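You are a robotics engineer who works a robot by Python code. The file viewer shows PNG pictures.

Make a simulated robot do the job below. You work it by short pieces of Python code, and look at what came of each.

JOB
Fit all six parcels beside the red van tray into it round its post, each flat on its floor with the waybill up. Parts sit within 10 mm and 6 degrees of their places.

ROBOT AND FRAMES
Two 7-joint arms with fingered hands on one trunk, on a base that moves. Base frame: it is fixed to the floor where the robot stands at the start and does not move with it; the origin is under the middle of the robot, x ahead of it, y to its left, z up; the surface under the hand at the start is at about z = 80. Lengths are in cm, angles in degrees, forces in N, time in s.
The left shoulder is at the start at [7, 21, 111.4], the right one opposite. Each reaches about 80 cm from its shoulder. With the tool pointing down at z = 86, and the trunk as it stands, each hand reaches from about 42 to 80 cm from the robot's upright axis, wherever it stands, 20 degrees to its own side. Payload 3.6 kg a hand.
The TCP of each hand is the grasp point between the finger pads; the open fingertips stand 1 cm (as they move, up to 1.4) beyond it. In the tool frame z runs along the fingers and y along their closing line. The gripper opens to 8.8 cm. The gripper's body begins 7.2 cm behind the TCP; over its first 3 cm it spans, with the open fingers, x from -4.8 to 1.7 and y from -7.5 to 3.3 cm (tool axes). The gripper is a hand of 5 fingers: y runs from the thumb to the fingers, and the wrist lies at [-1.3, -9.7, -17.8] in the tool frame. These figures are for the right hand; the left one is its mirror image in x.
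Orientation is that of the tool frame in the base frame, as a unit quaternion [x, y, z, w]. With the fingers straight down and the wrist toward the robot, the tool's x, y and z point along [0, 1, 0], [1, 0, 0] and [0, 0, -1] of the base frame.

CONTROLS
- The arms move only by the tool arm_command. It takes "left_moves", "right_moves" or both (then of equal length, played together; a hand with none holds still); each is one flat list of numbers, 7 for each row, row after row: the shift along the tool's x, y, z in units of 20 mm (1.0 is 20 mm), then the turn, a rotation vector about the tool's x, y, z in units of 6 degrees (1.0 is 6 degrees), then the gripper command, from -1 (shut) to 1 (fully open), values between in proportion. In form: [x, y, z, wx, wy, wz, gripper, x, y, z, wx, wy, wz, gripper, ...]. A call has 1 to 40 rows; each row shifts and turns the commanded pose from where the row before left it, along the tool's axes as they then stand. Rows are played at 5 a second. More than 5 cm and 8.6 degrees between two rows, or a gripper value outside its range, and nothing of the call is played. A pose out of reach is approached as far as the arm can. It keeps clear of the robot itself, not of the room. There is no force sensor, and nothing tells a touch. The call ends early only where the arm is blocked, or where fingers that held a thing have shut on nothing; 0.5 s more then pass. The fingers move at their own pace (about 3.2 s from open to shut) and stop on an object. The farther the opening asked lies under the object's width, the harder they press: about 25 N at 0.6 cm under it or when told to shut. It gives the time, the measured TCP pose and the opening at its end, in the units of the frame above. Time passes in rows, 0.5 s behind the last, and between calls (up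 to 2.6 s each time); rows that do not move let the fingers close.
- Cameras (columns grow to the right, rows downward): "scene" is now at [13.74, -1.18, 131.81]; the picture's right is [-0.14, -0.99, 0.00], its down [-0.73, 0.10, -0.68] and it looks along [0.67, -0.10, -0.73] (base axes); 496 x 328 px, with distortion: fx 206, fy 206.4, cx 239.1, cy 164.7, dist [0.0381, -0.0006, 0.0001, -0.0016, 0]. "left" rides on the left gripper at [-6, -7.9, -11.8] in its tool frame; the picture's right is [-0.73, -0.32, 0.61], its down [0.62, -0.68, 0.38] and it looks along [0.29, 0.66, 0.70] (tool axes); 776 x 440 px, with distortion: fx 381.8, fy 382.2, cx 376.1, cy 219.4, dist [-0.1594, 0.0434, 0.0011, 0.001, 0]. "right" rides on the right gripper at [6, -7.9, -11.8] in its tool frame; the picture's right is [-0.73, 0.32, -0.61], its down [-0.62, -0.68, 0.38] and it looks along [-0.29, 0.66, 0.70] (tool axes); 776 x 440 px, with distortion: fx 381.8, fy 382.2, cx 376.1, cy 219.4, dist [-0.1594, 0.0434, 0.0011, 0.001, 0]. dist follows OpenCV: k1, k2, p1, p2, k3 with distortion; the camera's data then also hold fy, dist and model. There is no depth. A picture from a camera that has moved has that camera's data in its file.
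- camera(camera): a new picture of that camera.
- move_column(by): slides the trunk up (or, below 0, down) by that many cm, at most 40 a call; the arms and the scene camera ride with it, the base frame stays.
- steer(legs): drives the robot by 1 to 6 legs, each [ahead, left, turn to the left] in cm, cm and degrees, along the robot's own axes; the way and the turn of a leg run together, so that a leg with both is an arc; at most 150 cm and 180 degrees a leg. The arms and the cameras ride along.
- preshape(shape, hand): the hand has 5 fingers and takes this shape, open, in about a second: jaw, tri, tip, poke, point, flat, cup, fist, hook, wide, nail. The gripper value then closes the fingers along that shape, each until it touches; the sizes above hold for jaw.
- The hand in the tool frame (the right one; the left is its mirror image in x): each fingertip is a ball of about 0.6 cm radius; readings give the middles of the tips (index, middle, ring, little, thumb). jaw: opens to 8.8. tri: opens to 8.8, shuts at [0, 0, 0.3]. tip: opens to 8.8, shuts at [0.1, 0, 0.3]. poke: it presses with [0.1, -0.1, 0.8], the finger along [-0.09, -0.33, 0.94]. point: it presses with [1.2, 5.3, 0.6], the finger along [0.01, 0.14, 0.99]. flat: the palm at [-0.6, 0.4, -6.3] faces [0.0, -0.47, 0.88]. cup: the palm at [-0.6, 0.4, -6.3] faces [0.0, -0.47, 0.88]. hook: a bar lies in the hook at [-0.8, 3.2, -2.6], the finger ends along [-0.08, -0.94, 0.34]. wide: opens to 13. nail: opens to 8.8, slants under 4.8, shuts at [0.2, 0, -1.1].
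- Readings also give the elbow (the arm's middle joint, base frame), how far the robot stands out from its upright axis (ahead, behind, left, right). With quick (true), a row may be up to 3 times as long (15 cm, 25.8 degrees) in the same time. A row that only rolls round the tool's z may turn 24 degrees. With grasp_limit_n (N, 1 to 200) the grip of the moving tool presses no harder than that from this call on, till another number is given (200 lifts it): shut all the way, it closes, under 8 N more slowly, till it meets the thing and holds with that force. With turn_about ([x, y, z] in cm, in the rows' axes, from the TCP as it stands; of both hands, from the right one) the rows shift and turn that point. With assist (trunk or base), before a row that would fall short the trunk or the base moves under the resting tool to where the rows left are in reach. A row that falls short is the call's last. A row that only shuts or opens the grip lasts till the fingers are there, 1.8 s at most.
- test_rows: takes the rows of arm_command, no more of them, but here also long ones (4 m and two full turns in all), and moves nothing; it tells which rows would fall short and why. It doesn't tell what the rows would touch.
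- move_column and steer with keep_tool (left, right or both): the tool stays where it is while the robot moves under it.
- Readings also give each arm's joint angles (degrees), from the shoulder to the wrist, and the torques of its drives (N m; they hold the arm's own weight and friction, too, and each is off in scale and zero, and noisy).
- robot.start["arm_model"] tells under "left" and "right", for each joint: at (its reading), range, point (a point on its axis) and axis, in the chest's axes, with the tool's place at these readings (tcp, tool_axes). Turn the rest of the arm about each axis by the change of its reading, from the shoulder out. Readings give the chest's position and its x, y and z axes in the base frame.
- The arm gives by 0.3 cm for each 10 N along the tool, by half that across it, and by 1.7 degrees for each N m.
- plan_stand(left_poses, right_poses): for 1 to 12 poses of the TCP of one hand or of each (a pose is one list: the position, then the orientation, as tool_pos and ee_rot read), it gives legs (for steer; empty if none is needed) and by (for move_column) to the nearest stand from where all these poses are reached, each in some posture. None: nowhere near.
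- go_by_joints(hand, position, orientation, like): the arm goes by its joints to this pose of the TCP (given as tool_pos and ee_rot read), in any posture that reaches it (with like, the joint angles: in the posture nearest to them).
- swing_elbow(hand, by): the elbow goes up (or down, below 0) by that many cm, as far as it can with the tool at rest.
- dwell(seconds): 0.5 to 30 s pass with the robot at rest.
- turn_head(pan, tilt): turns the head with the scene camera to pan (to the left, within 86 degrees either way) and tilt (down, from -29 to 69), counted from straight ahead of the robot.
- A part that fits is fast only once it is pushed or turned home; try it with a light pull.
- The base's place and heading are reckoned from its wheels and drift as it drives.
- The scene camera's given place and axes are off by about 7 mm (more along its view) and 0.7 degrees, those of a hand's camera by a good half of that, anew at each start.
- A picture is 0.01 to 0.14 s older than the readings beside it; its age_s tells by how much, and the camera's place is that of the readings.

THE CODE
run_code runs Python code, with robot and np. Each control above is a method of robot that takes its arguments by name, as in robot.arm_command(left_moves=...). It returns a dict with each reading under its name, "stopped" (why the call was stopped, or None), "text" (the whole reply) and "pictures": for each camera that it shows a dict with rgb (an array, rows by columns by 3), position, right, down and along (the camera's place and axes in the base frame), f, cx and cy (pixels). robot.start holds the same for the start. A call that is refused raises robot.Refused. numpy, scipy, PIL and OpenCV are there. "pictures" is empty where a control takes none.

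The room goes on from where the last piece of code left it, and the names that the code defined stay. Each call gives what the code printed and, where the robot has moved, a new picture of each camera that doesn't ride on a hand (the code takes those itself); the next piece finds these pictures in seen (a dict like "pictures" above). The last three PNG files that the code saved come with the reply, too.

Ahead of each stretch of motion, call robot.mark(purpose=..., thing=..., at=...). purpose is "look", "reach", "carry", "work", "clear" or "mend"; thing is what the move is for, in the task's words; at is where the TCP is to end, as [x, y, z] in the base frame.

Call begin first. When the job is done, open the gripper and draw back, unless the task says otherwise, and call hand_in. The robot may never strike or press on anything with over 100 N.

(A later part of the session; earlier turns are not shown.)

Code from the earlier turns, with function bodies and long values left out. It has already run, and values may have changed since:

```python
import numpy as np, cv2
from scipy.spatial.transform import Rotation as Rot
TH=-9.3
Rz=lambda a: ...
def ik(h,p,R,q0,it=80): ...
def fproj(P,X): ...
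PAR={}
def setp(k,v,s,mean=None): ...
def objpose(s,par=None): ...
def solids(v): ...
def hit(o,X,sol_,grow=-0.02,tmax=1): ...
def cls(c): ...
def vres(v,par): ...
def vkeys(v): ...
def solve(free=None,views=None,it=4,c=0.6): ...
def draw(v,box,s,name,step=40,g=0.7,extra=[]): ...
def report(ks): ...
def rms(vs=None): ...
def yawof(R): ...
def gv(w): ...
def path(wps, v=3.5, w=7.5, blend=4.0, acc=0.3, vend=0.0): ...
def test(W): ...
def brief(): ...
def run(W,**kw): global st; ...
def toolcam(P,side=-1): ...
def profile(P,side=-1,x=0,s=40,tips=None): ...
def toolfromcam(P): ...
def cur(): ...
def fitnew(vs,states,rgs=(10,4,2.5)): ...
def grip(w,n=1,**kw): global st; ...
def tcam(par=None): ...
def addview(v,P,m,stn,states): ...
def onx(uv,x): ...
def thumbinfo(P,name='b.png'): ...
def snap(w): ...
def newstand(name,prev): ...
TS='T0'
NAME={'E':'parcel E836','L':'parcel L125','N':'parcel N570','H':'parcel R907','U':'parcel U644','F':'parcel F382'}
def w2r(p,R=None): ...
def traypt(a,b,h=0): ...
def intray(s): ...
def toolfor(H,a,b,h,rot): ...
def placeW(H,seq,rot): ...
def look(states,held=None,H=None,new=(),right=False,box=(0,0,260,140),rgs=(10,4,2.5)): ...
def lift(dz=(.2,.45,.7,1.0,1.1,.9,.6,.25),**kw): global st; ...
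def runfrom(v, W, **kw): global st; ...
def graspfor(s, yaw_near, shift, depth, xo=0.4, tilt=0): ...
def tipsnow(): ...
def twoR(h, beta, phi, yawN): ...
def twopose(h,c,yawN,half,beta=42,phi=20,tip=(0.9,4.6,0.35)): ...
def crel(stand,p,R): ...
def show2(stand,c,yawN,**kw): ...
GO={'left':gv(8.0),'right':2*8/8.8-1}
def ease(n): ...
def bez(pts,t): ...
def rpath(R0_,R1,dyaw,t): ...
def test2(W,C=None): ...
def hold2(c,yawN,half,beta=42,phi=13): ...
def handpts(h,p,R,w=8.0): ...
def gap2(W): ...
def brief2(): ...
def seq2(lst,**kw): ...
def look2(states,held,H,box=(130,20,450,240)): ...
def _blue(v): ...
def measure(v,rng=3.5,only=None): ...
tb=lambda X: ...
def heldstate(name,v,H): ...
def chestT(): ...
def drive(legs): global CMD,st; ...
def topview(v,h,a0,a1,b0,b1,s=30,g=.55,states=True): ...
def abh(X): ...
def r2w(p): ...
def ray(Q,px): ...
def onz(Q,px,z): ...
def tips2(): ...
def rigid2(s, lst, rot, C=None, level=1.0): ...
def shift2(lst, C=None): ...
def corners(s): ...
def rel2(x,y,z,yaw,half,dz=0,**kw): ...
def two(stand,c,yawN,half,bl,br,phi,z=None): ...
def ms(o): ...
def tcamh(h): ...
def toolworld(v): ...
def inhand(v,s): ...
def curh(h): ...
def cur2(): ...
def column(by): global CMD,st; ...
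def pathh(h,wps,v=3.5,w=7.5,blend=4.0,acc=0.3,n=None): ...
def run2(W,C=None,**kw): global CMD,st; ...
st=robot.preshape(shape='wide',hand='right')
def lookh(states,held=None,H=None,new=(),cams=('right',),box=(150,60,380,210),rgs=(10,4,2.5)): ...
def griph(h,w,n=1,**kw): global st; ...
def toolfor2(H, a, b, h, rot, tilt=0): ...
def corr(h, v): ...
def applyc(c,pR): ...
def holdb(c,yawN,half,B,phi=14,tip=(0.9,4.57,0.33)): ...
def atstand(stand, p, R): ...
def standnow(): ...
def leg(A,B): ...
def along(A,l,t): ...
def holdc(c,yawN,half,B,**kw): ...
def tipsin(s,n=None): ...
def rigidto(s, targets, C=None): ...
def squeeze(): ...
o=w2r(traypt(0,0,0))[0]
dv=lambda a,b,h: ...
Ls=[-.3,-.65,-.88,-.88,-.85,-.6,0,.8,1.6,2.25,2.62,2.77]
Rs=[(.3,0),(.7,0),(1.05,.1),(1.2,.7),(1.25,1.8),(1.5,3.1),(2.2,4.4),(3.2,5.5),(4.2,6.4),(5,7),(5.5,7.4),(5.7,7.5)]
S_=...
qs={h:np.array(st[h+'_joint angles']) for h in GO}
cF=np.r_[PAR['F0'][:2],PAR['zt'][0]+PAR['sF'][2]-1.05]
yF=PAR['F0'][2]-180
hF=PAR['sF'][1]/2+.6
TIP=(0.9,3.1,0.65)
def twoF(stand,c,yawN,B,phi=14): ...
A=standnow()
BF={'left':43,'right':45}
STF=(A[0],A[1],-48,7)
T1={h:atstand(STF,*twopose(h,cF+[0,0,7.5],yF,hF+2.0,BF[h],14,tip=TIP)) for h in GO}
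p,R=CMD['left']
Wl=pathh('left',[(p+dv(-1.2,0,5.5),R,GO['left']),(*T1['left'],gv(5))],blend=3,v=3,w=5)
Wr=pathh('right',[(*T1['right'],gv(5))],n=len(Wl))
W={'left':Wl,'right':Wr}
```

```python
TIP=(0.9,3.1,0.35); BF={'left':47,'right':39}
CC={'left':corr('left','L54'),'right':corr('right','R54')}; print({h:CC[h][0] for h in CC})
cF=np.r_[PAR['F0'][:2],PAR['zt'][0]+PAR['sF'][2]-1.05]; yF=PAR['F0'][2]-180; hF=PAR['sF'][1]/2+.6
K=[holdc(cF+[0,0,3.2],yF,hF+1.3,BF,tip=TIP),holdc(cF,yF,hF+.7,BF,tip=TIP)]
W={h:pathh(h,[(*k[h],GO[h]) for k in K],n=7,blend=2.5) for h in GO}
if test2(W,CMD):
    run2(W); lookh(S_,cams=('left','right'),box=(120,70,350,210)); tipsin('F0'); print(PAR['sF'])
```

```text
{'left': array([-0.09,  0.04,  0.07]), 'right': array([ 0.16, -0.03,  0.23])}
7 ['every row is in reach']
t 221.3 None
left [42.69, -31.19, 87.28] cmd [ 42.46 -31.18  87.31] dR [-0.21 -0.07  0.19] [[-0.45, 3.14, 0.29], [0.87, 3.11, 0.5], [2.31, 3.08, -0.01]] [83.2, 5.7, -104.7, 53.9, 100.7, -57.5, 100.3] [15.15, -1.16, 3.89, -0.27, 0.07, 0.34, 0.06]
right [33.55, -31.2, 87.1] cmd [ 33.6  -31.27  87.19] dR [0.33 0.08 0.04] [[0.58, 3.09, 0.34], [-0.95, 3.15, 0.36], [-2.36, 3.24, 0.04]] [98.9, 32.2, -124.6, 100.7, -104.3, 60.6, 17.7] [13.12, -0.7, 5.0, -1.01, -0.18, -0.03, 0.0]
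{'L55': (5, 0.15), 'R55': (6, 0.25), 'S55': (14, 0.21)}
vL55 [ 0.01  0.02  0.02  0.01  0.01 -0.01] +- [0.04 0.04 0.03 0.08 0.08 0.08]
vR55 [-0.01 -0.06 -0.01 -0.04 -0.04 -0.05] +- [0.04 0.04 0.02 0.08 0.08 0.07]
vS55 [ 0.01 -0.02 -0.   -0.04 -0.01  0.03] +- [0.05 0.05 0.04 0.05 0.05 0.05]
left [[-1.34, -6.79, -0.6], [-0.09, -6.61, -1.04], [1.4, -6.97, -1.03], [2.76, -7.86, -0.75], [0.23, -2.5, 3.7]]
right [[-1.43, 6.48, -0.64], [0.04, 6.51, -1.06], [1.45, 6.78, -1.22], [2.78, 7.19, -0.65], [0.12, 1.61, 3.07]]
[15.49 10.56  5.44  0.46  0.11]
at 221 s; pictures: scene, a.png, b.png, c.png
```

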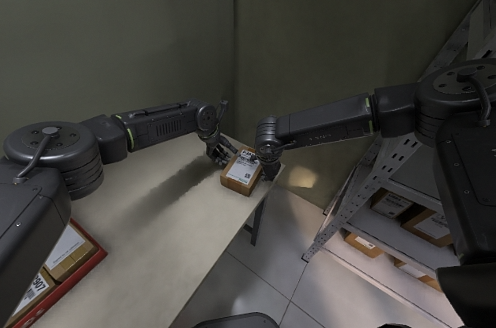

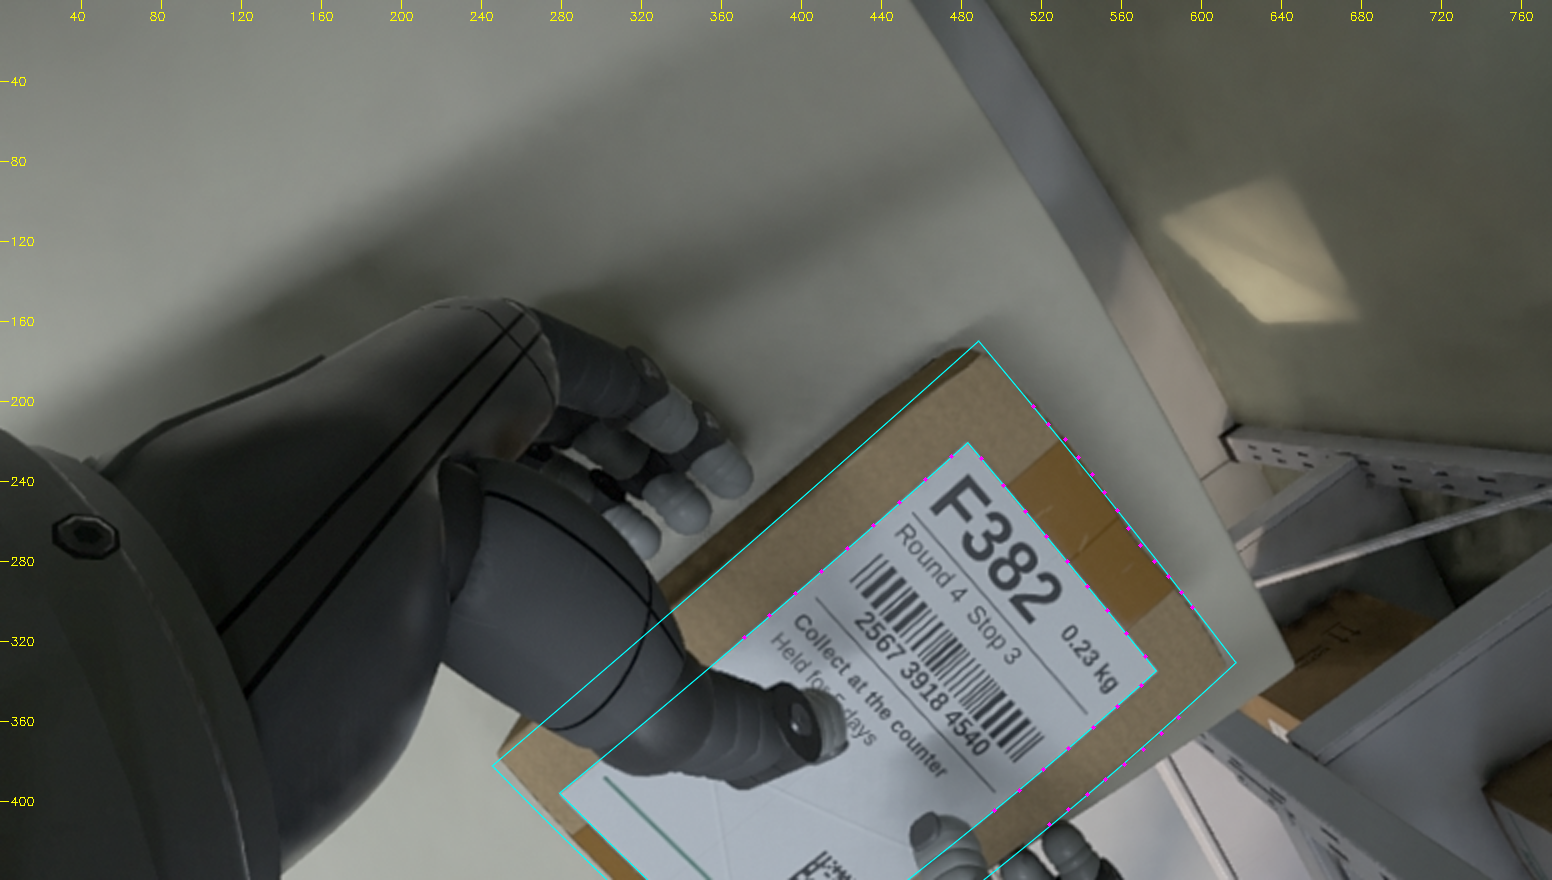

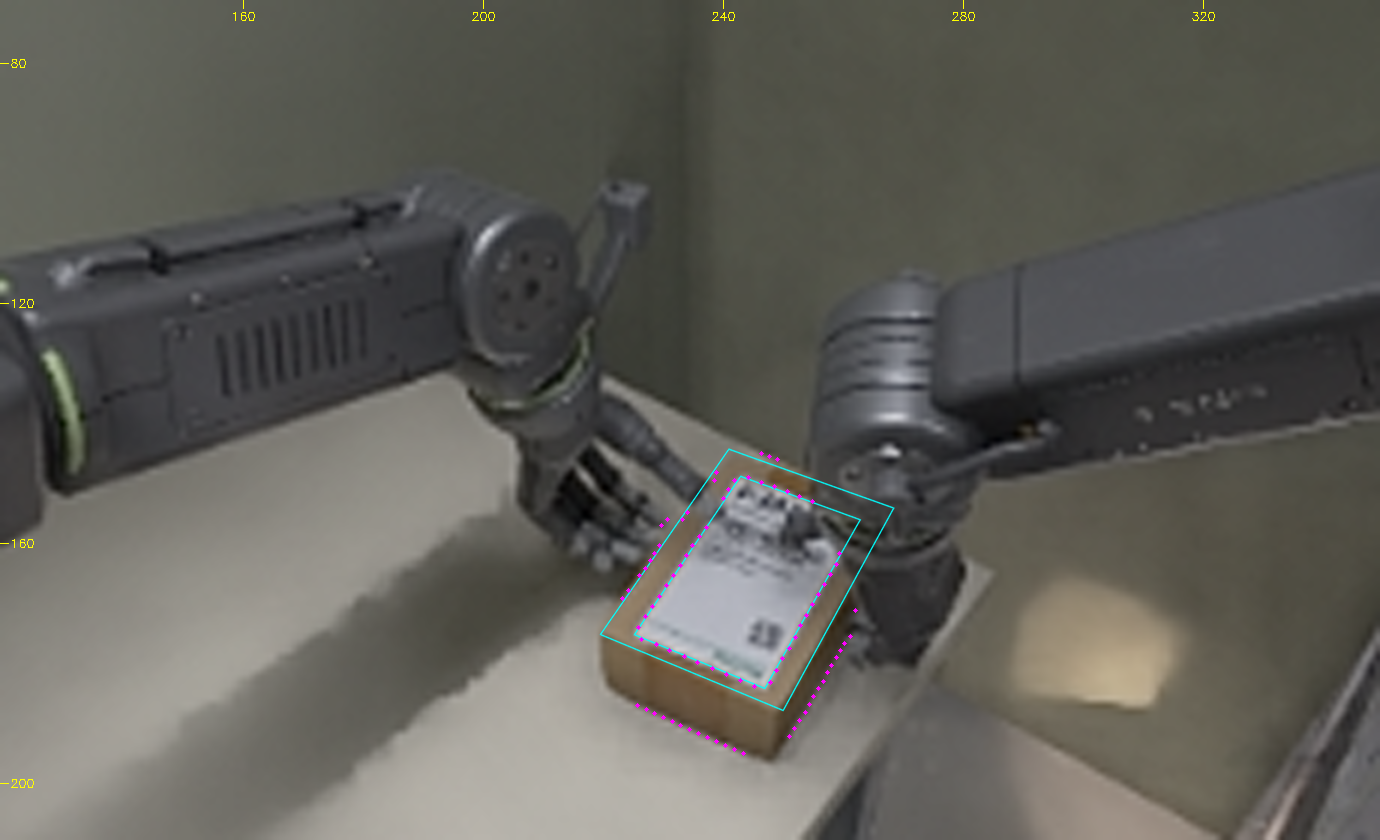

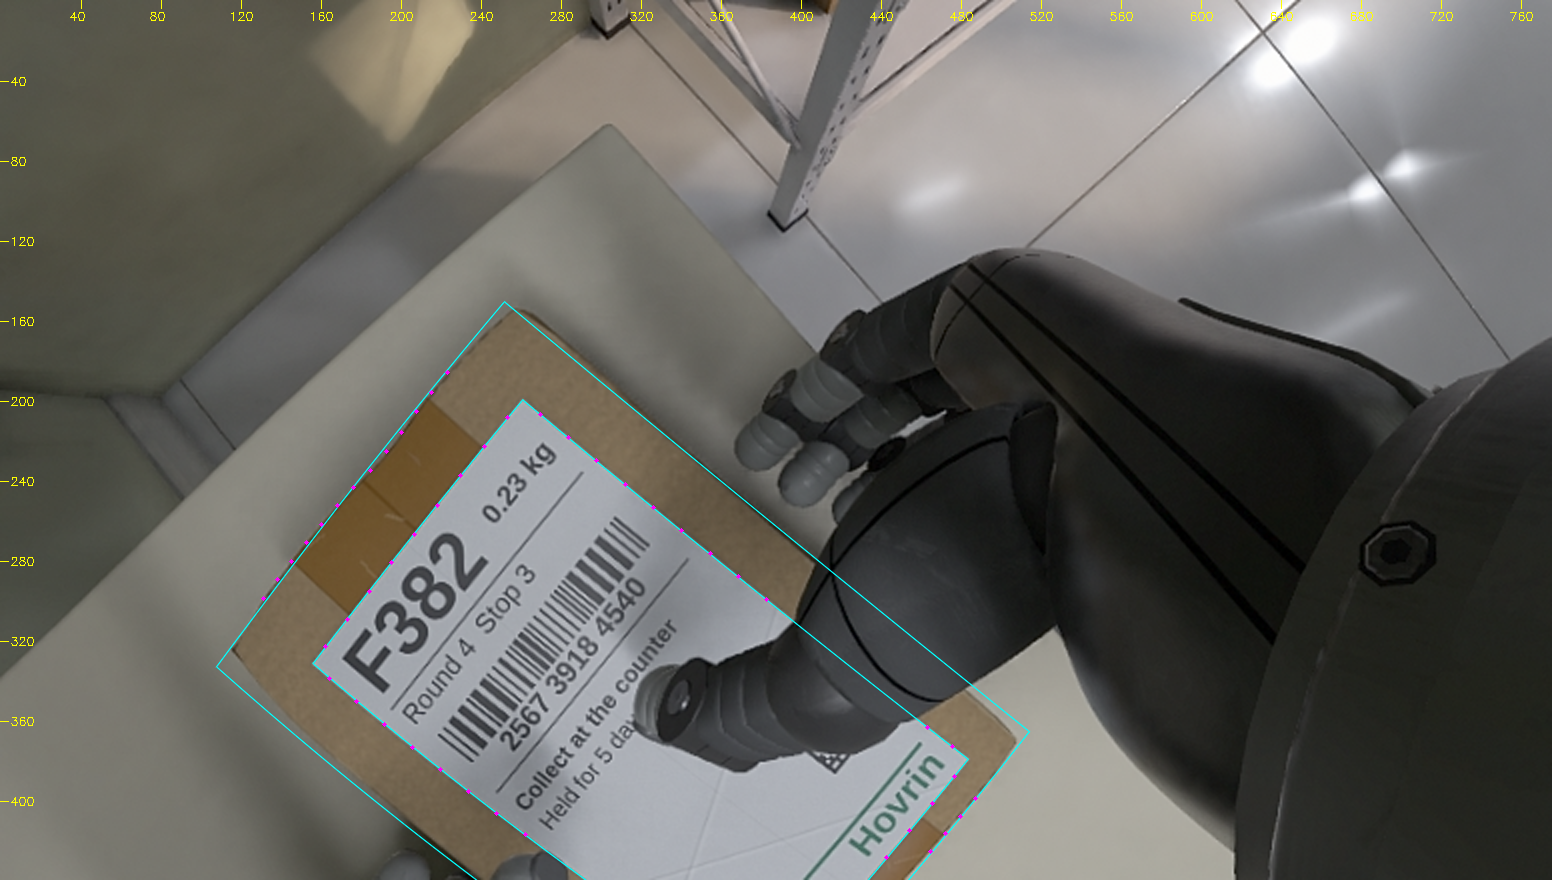

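```python
CC={'left':corr('left','L55'),'right':corr('right','R55')}
c2=cF+objpose('F0')[0][:,0]*.25-[0,0,.08]
lst=[(0,.35),(0,0),(0,-.35),(0,-.62),(0,-.8),(.15,-.8),(.55,-.8),(1.2,-.8),(1.9,-.8),(2.4,-.8),(2.6,-.8)]
K=[holdc(c2+[0,0,z],yF,hF+d,BF,tip=TIP) for z,d in lst]; W={h:[(*k[h],GO[h]) for k in K] for h in GO}
Rr,tr,Rt,pt=inhand('L55','F0'); HFF=(Rr,tr+Rr@[-.25,-.7,.05],Rt,pt)
robot.mark(purpose='carry',thing=NAME['F'],at=[float(x) for x in holdb(traypt(5.6,8,5.2),TH,hF,BF,tip=TIP)['left'][0]])
if test2(W,CMD):
    run2(W); S_=['Et2','Lt','Nt','Ut2','Ht','Fh1','T0']; print('squeeze',squeeze())
    HFF=lookh(S_,'Fh1',HFF,cams=('left','right'),box=(120,70,350,210),rgs=(14,10,6,3.5)); tipsin('Fh1')
```

```text
top centre in tool [ 0.7  -2.17  4.62] long axis [ 0.97 -0.18 -0.17] up [-0.24 -0.71 -0.66]
11 ['every row is in reach']
t 224.0 None
left [41.59, -30.82, 89.63] cmd [ 40.84 -30.89  89.72] dR [-0.61 -0.29 -0.23] [[-0.45, 3.14, 0.29], [0.84, 3.29, 0.21], [2.32, 3.1, 0.11]] [87.2, 6.7, -106.3, 59.4, 101.7, -58.1, 105.0] [14.57, -8.64, 8.06, 4.59, 2.5, 1.13, -0.04]
right [34.31, -30.96, 89.3] cmd [ 35.01 -31.03  89.67] dR [-1.   -0.06  0.04] [[0.56, 3.12, 0.32], [-0.9, 3.15, 0.31], [-2.32, 3.08, 0.0]] [101.8, 30.5, -123.5, 100.1, -99.4, 63.8, 16.0] [16.69, -5.14, 10.67, -1.45, -0.82, -2.96, -0.21]
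squeeze 1.4702328122794057
{'L56': (5, 0.18), 'R56': (8, 0.19), 'S56': (11, 0.19)}
Fh1 [ 37.41 -31.16  90.22  82.69  -1.02   2.2 ] +- [0.06 0.06 0.11 0.05 0.3  0.2 ]
vL56 [ 0.02  0.07 -0.07  0.08 -0.03 -0.  ] +- [0.04 0.04 0.05 0.08 0.08 0.08]
vR56 [-0.07  0.04  0.05  0.02  0.06 -0.01] +- [0.04 0.04 0.05 0.08 0.08 0.08]
vS56 [ 0.01 -0.    0.02 -0.02 -0.01  0.01] +- [0.05 0.05 0.05 0.05 0.05 0.05]
top centre in tool [ 0.3  -1.54  3.72] long axis [ 0.98 -0.15 -0.13] up [-0.2  -0.73 -0.66]
left [[-1.01, -5.68, -0.98], [0.24, -5.85, -1.29], [1.74, -5.81, -1.38], [3.08, -6.8, -0.95], [0.33, -1.39, 3.54]]
right [[-1.06, 5.67, -0.69], [0.37, 5.69, -0.99], [1.82, 5.81, -0.99], [3.15, 6.26, -0.47], [0.23, 0.58, 2.87]]
at 224 s; pictures: scene, a.png, b.png, c.png
```

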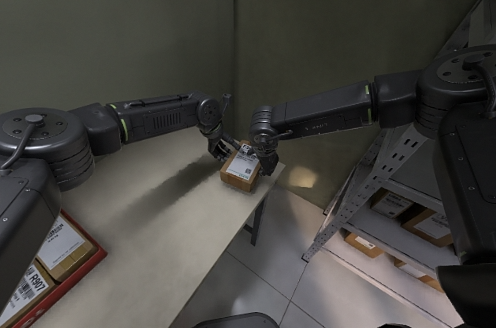

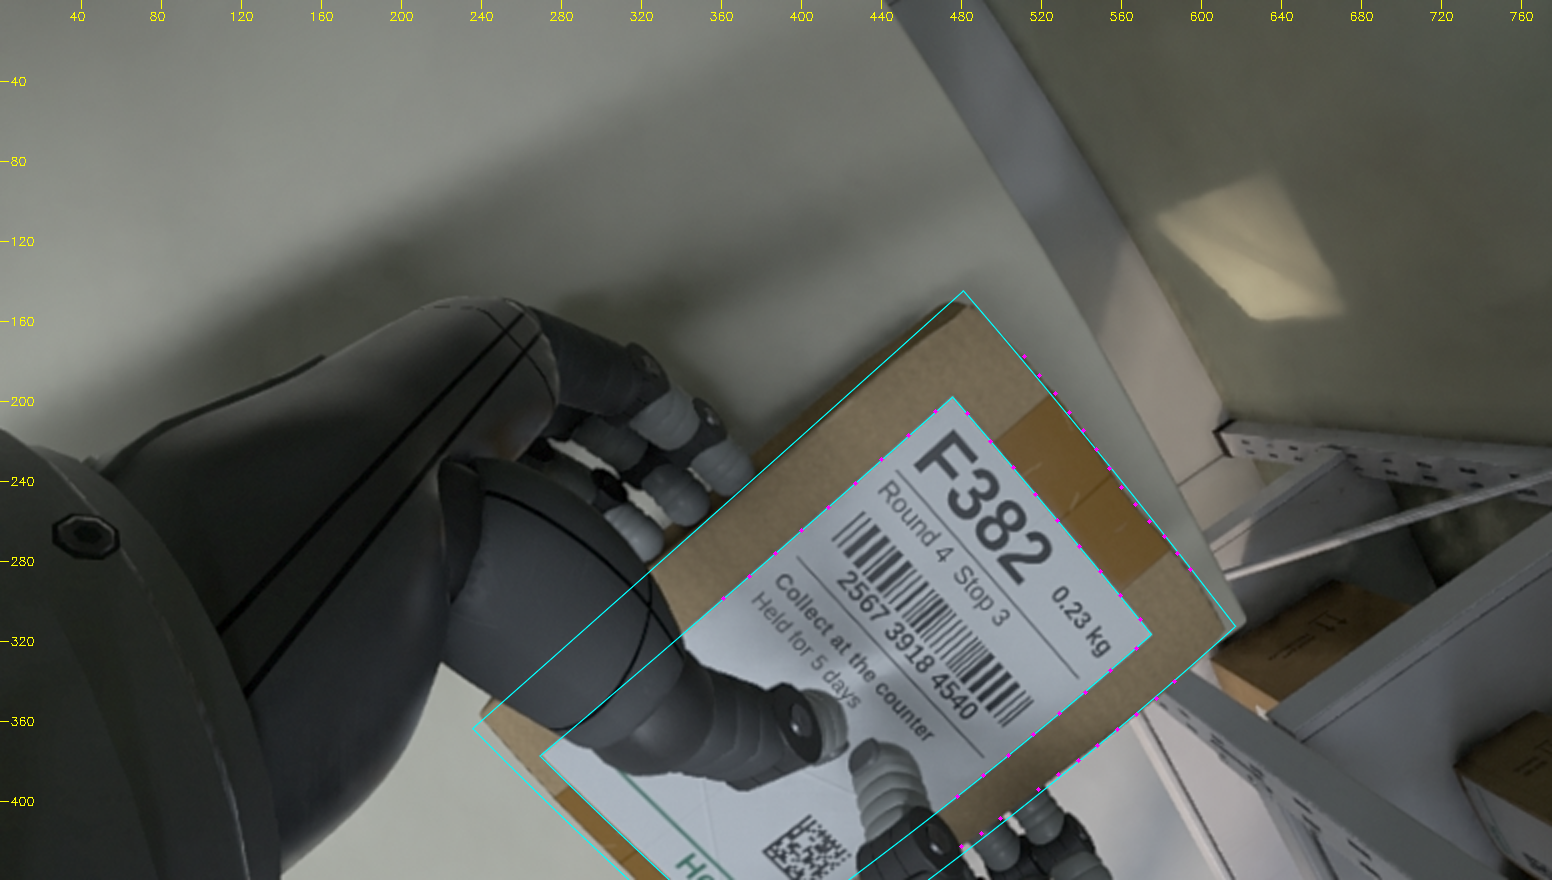

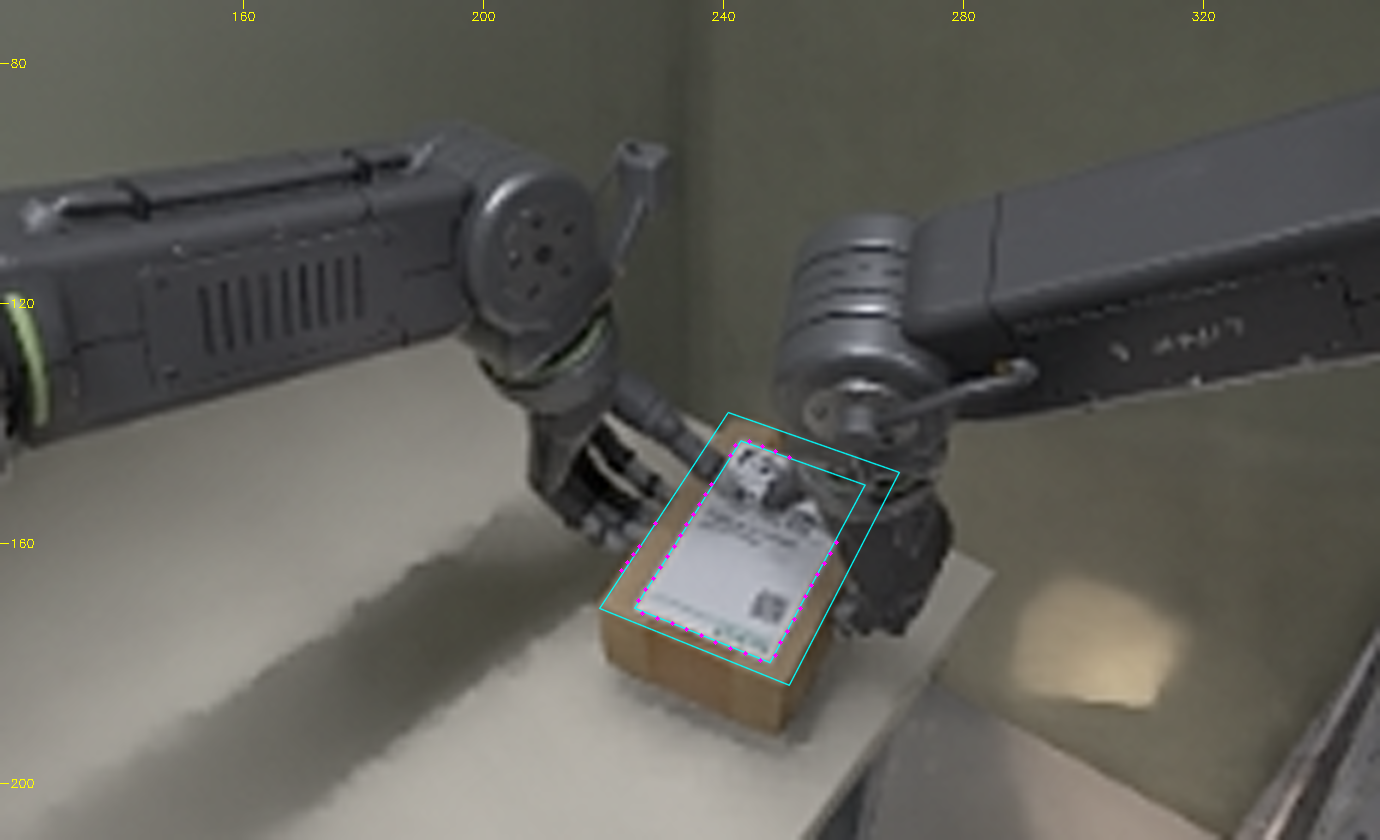

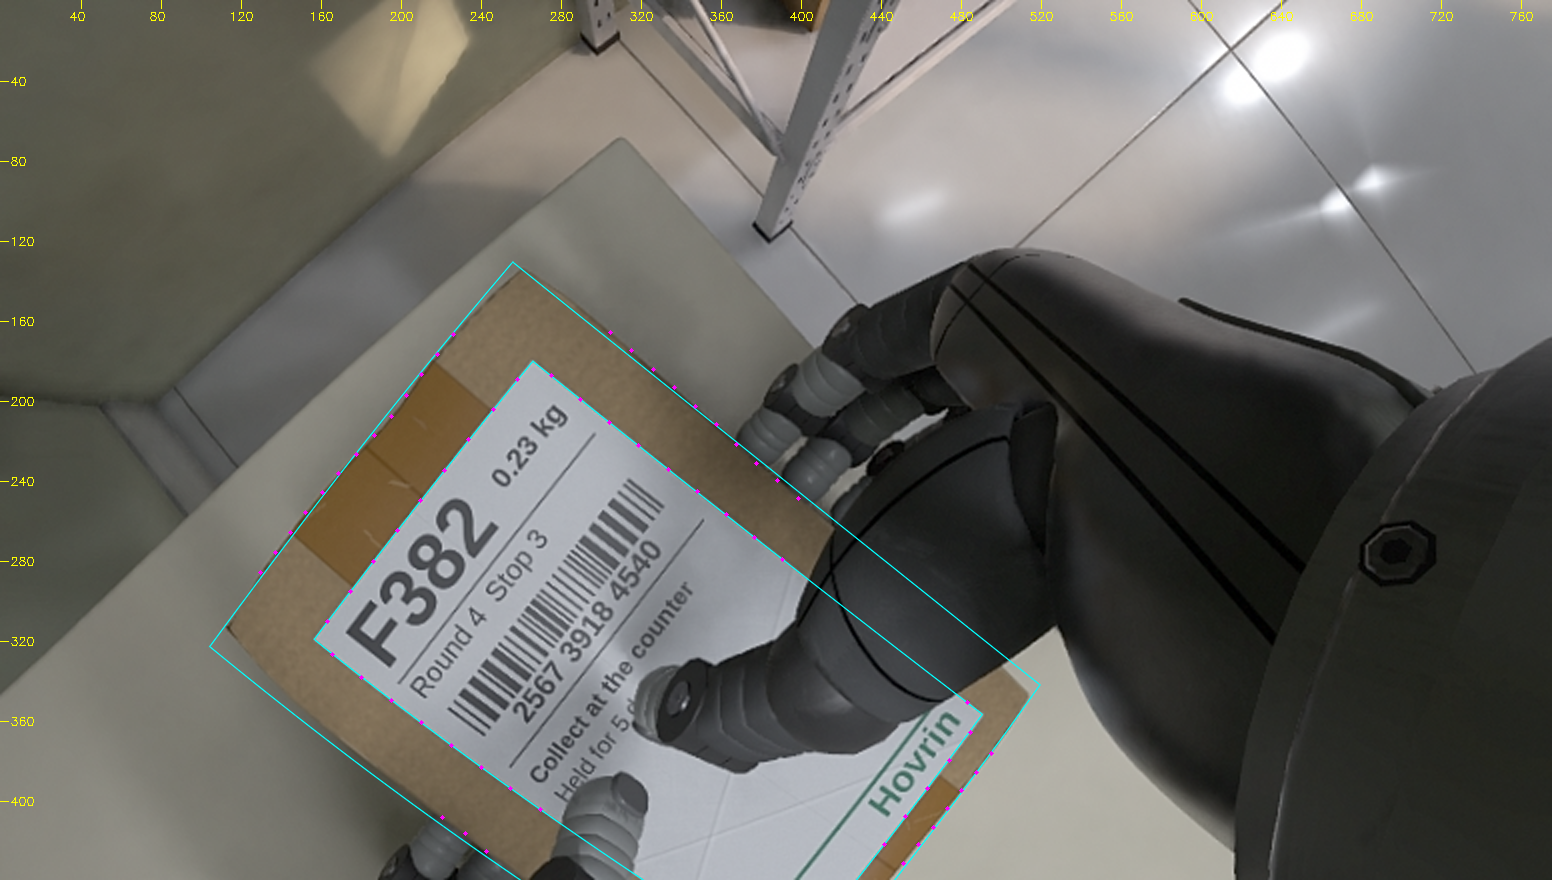

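```python
A=standnow(); STP=(A[0],A[1],19,7)
Ro,to=objpose('Fh1'); t0,R0_=w2r(to,Ro); t1,R1=atstand(STP,traypt(5.8,6.3,9.0),Rz(PAR[TS][2]+90))
dy=(np.degrees(np.arctan2(R1[1,0],R1[0,0])-np.arctan2(R0_[1,0],R0_[0,0]))+180)%360-180; print(t0,t1,dy)
W=rigidto('Fh1',[(bez([t0,t0+[0,0,5],t1],t),rpath(R0_,R1,dy,t)) for t in ease(11)])
if test2(W,CMD):
    run2(W); sq=squeeze(); print('squeeze',sq)
    if not st['stopped'] and sq>0.9:
        drive([[0,0,float(STP[2]-standnow()[2])]]); print('squeeze',squeeze())
        newstand('st7','st5'); STN='st7'; S_=['Et2','Lt','Nt','Ut2','Ht','Fh2','T0']
        HFF=lookh(S_,'Fh2',HFF,new=['st7'],cams=('left','right'),box=(100,70,330,220),rgs=(14,10,4,2.5)); intray('Fh2'); tipsin('Fh2'); print(standnow())
```

```text
[ 37.92 -31.07  82.69] [ 56.13 -21.5   89.61] 13.722675997493496
11 ['every row is in reach']
t 226.9 None
left [60.12, -20.43, 96.41] cmd [ 59.1  -20.86  96.6 ] dR [-0.63 -0.07  0.12] [[-0.5, 2.99, 0.33], [0.98, 3.24, 0.3], [2.24, 3.16, 0.12]] [96.7, 36.7, -106.9, 76.3, 105.5, -64.4, 104.4] [14.72, -8.8, 9.1, 4.5, 3.19, 1.28, -0.05]
right [52.78, -22.27, 96.48] cmd [ 53.47 -22.37  96.64] dR [-1.16  0.37  0.2 ] [[0.52, 3.09, 0.41], [-0.9, 3.27, 0.38], [-2.3, 3.16, 0.01]] [101.2, 0.2, -111.3, 70.1, -84.2, 74.1, -1.0] [15.82, -5.22, 9.79, -1.8, -0.07, -3.82, -0.12]
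squeeze 1.347094557120374
t 241.6 None
left [71.78, 47.16, 96.31] cmd [71.86 46.15 96.59] dR [-0.84 -0.04  0.11] [[-0.58, 3.14, 0.25], [0.93, 3.18, 0.32], [2.24, 3.16, 0.12]] [96.8, 36.8, -107.0, 76.4, 105.4, -64.4, 104.5] [14.3, -10.31, 9.38, 4.97, 3.37, 1.4, 0.01]
right [70.78, 39.81, 96.61] cmd [71.04 40.38 96.63] dR [-1.3  -0.22  0.  ] [[0.56, 3.07, 0.29], [-1.0, 3.1, 0.29], [-2.3, 3.16, 0.01]] [101.1, 0.1, -111.2, 69.6, -83.9, 74.4, -1.8] [16.32, -4.42, 9.97, -1.66, 0.0, -3.93, -0.12]
[ 11.47  24.62 118.11] [14.98, 22.31, 10.6] [66.1, 26.7, 44.7, 27.0]
squeeze 1.5107218558037152
{'L57': (18, 0.28), 'R57': (26, 0.26), 'S57': (29, 0.34)}
Fh2 [ 70.75  42.62 170.76  89.8    1.74  -2.3 ] +- [0.05 0.04 0.08 0.03 0.17 0.16]
st7 [-0.41  0.   -0.53] +- [0.06 0.08 0.07]
vL57 [ 0.01  0.03  0.   -0.06  0.12  0.01] +- [0.04 0.04 0.03 0.05 0.05 0.06]
vR57 [ 0.02  0.02 -0.08 -0.07  0.02 -0.04] +- [0.04 0.04 0.02 0.05 0.04 0.06]
vS57 [-0.01 -0.01  0.03 -0.04  0.07  0.  ] +- [0.05 0.05 0.04 0.05 0.05 0.06]
top centre in tool [ 0.21 -1.78  3.64] long axis [ 0.97 -0.19 -0.15] up [-0.24 -0.69 -0.68]
Fh2 centre a,b,h 5.53 6.00 9.19 yaw 90.23 a [ 0.22  0.28 10.78 10.83] b [-1.77 -1.72 13.71 13.76] h [8.72 9.04 9.34 9.66]
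left [[-1.18, -5.84, -0.92], [0.27, -5.85, -1.36], [1.58, -6.01, -1.52], [3.02, -6.96, -1.09], [0.51, -1.37, 3.32]]
right [[-1.06, 5.76, -0.68], [0.45, 5.76, -1.07], [1.76, 5.95, -1.21], [3.14, 6.36, -0.71], [0.35, 0.78, 2.91]]
[10.77 24.38 19.37]
at 242 s; pictures: scene, a.png, b.png, c.png
```

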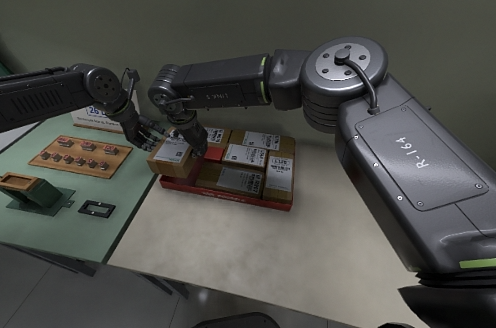

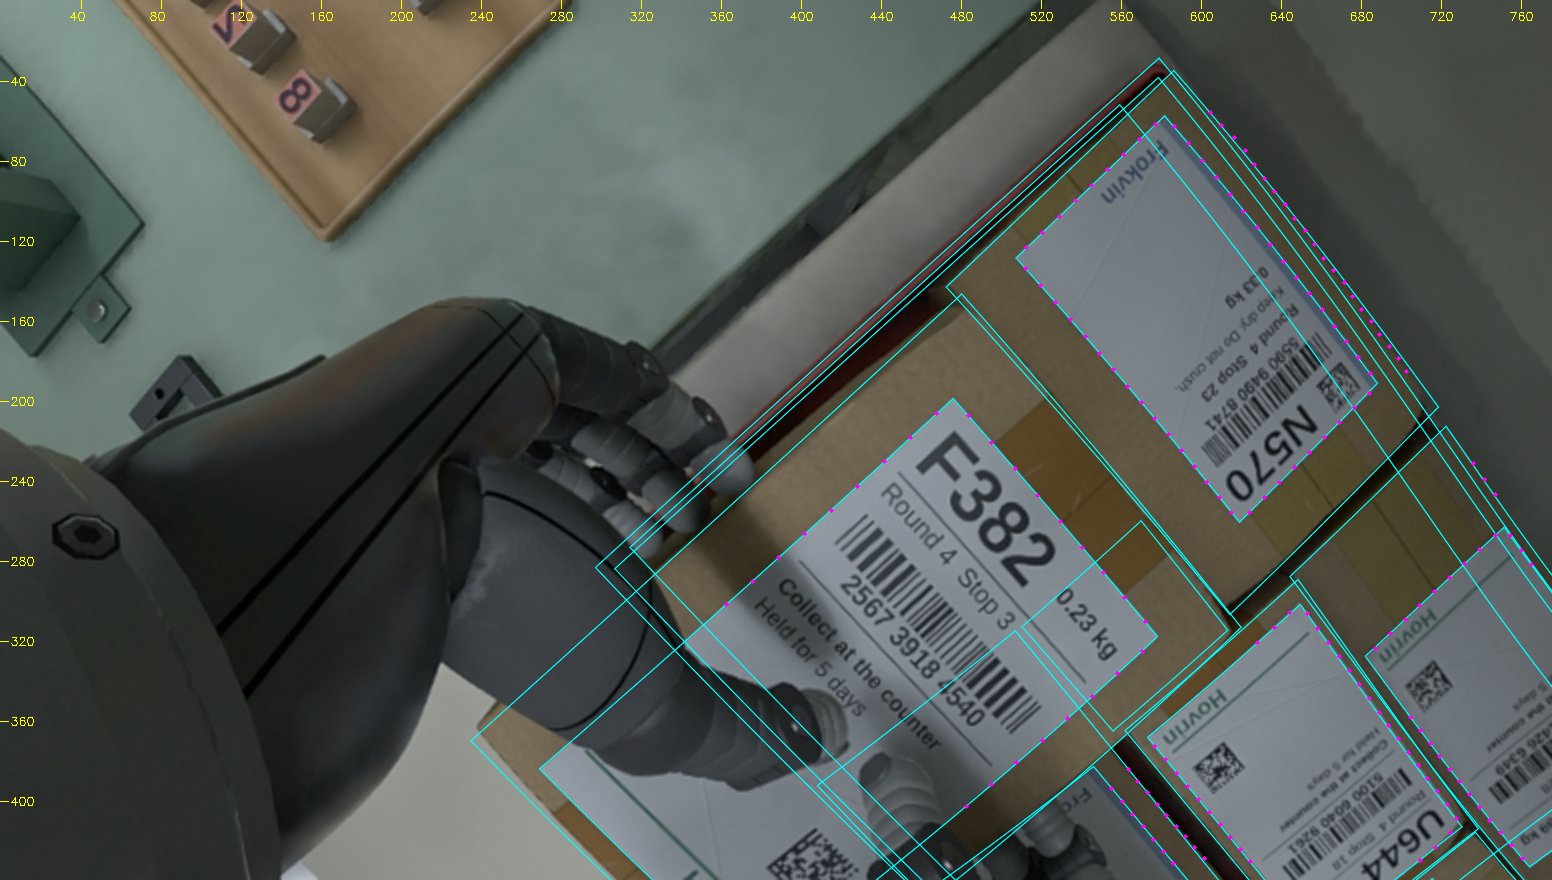

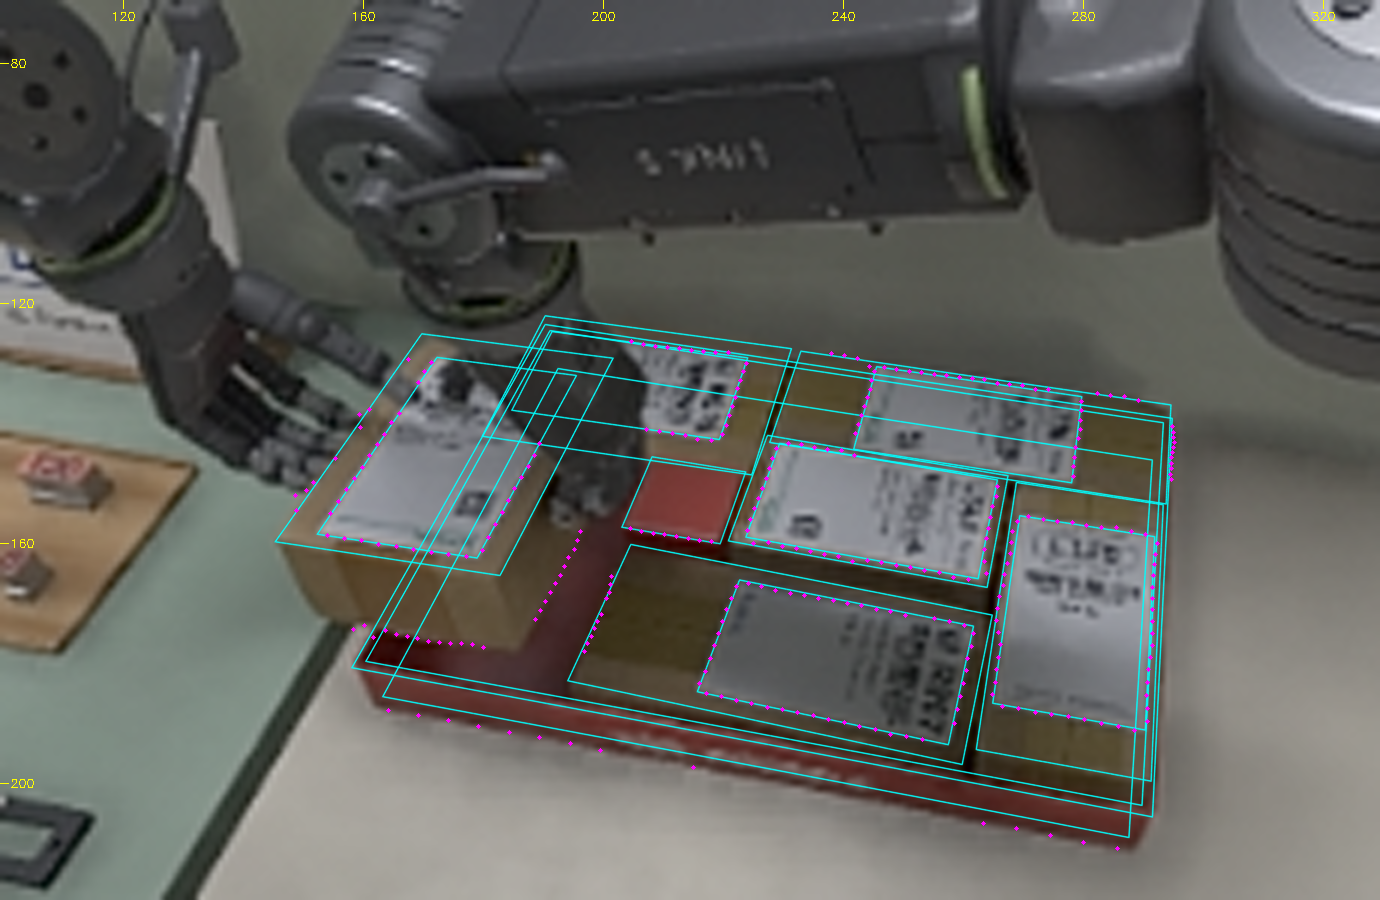

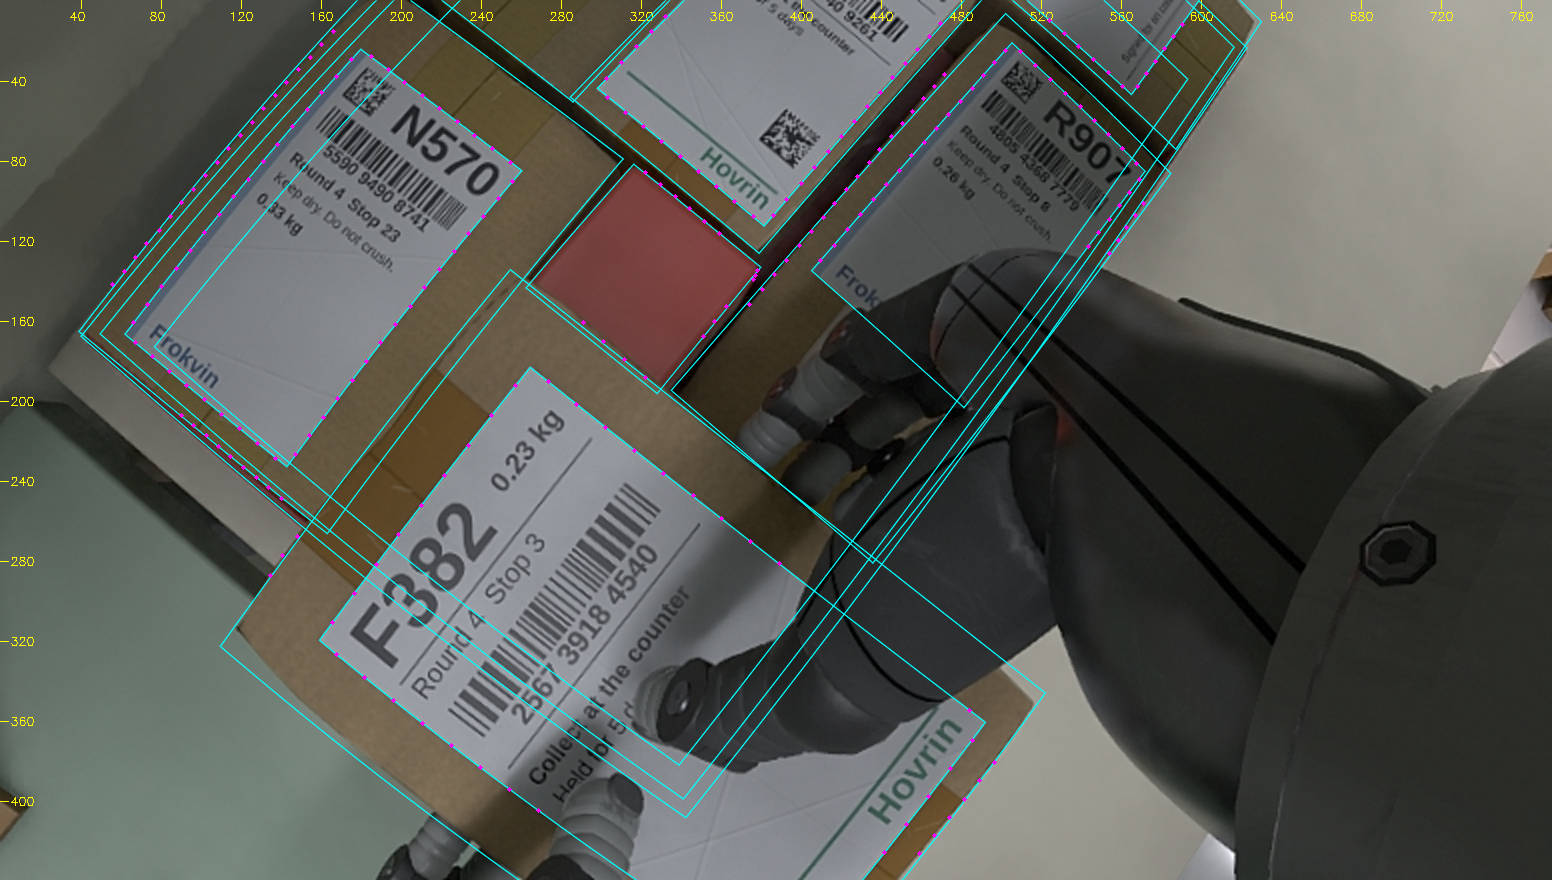

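```python
def rigid2(s,lst,rot,C=None,level=1.0):
    C=C or CMD; Ro,to=objpose(s); to_r,Ro_r=w2r(to,Ro); Rg=w2r(to,Rz(PAR[TS][2]+rot))[1]
    rv=Rot.from_matrix(Rg@Ro_r.T).as_rotvec()*[level,level,1]; W={h:[] for h in C}
    d_=(C['left'][0]-C['right'][0])@Ro_r; i=int(np.argmax(np.abs(d_))); ax=Ro_r[:,i]*np.sign(d_[i])
    for a,b,h,f,sp,tl in lst:
        dR=Rot.from_rotvec(rv*f).as_matrix(); k_=np.cross([0,0,1],dR@ax); dR=Rot.from_rotvec(k_/np.linalg.norm(k_)*np.radians(tl)).as_matrix()@dR
        t=w2r(traypt(a,b,h))[0]; sp=np.ones(2)*sp
        for k,sg,d in(('left',1,sp[0]),('right',-1,sp[1])): W[k].append((t+dR@(C[k][0]-to_r+sg*d*ax),dR@C[k][1],GO[k]))
    return W
lst=[(5.5,6.15,8.85,.1,0,0),(5.42,6.45,8.0,.3,0,0),(5.35,6.8,6.9,.55,0,0),(5.3,7.1,5.8,.8,0,0),(5.33,7.3,4.9,.95,0,0),(5.45,7.55,4.35,1,0,0),(5.58,7.82,4.15,1,0,0),(5.65,7.95,4.1,1,0,0)]
W=rigid2('Fh2',lst,90.3,level=.55)
if test2(W,CMD):
    run2(W); S_=['Et2','Lt','Nt','Ut2','Ht','Fh3','T0']
    HFF=lookh(S_,'Fh3',HFF,cams=('left','right'),box=(100,70,330,220),rgs=(12,6,4,2.5)); intray('Fh3'); print(corners('Fh3')); report(['sT']); intray('Nt'); intray('Ht')
```

```text
8 ['every row is in reach']
t 243.8 None
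left [73.69, 46.61, 91.33] cmd [73.6  45.64 91.56] dR [-1.08 -0.19 -0.15] [[-0.53, 3.04, 0.35], [0.93, 3.18, 0.32], [2.24, 3.16, 0.12]] [90.8, 32.8, -107.1, 70.4, 102.3, -59.5, 103.3] [13.85, -9.95, 8.9, 5.04, 3.0, 1.3, 0.03]
right [72.48, 39.38, 91.41] cmd [72.79 39.86 91.51] dR [-1.14 -0.24 -0.04] [[0.56, 3.11, 0.36], [-0.87, 3.11, 0.26], [-2.3, 3.16, 0.01]] [95.4, -0.5, -114.2, 65.9, -88.2, 68.8, -2.7] [16.82, -5.58, 9.81, -1.12, 0.07, -3.72, -0.16]
{'L58': (13, 0.23), 'R58': (22, 0.28), 'S58': (28, 0.38)}
Fh3 [ 72.72  42.15 171.19  84.7    0.39  -0.94] +- [0.05 0.04 0.09 0.03 0.18 0.16]
vL58 [-0.    0.03 -0.14 -0.08  0.   -0.04] +- [0.03 0.03 0.03 0.05 0.06 0.05]
vR58 [-0.08  0.08  0.06  0.    0.06 -0.04] +- [0.03 0.03 0.02 0.06 0.04 0.04]
vS58 [-0.01 -0.01  0.04 -0.02  0.03  0.02] +- [0.05 0.05 0.04 0.04 0.05 0.06]
top centre in tool [ 0.21 -1.78  3.66] long axis [ 0.97 -0.19 -0.15] up [-0.24 -0.7  -0.68]
Fh3 centre a,b,h 5.66 8.02 4.10 yaw 90.66 a [ 0.29  0.47 10.85 11.03] b [ 0.21  0.33 15.7  15.82] h [3.94 4.01 4.19 4.26]
[[ 0.29 15.7   3.94]
 [10.85 15.82  4.01]
 [ 0.47  0.21  4.19]
 [11.03  0.33  4.26]
 [ 0.25 15.79  9.37]
 [10.81 15.91  9.44]
 [ 0.43  0.3   9.63]
 [10.99  0.42  9.7 ]]
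sT [41.69 28.75  3.72  0.53  0.41  6.45  1.05  5.63  6.09] +- [0.03 0.02 0.02 0.01 0.01 0.01 0.01 0.01 0.01]
Nt centre a,b,h 8.64 21.94 0.00 yaw 1.40 a [ 0.25  0.53 16.74 17.03] b [15.99 16.39 27.49 27.89] h [0. 0. 0. 0.]
Ht centre a,b,h 21.79 4.80 0.00 yaw -1.77 a [11.42 11.71 31.86 32.16] b [-0.26  0.37  9.24  9.87] h [0. 0. 0. 0.]
at 244 s; pictures: scene, a.png, b.png, c.png
```

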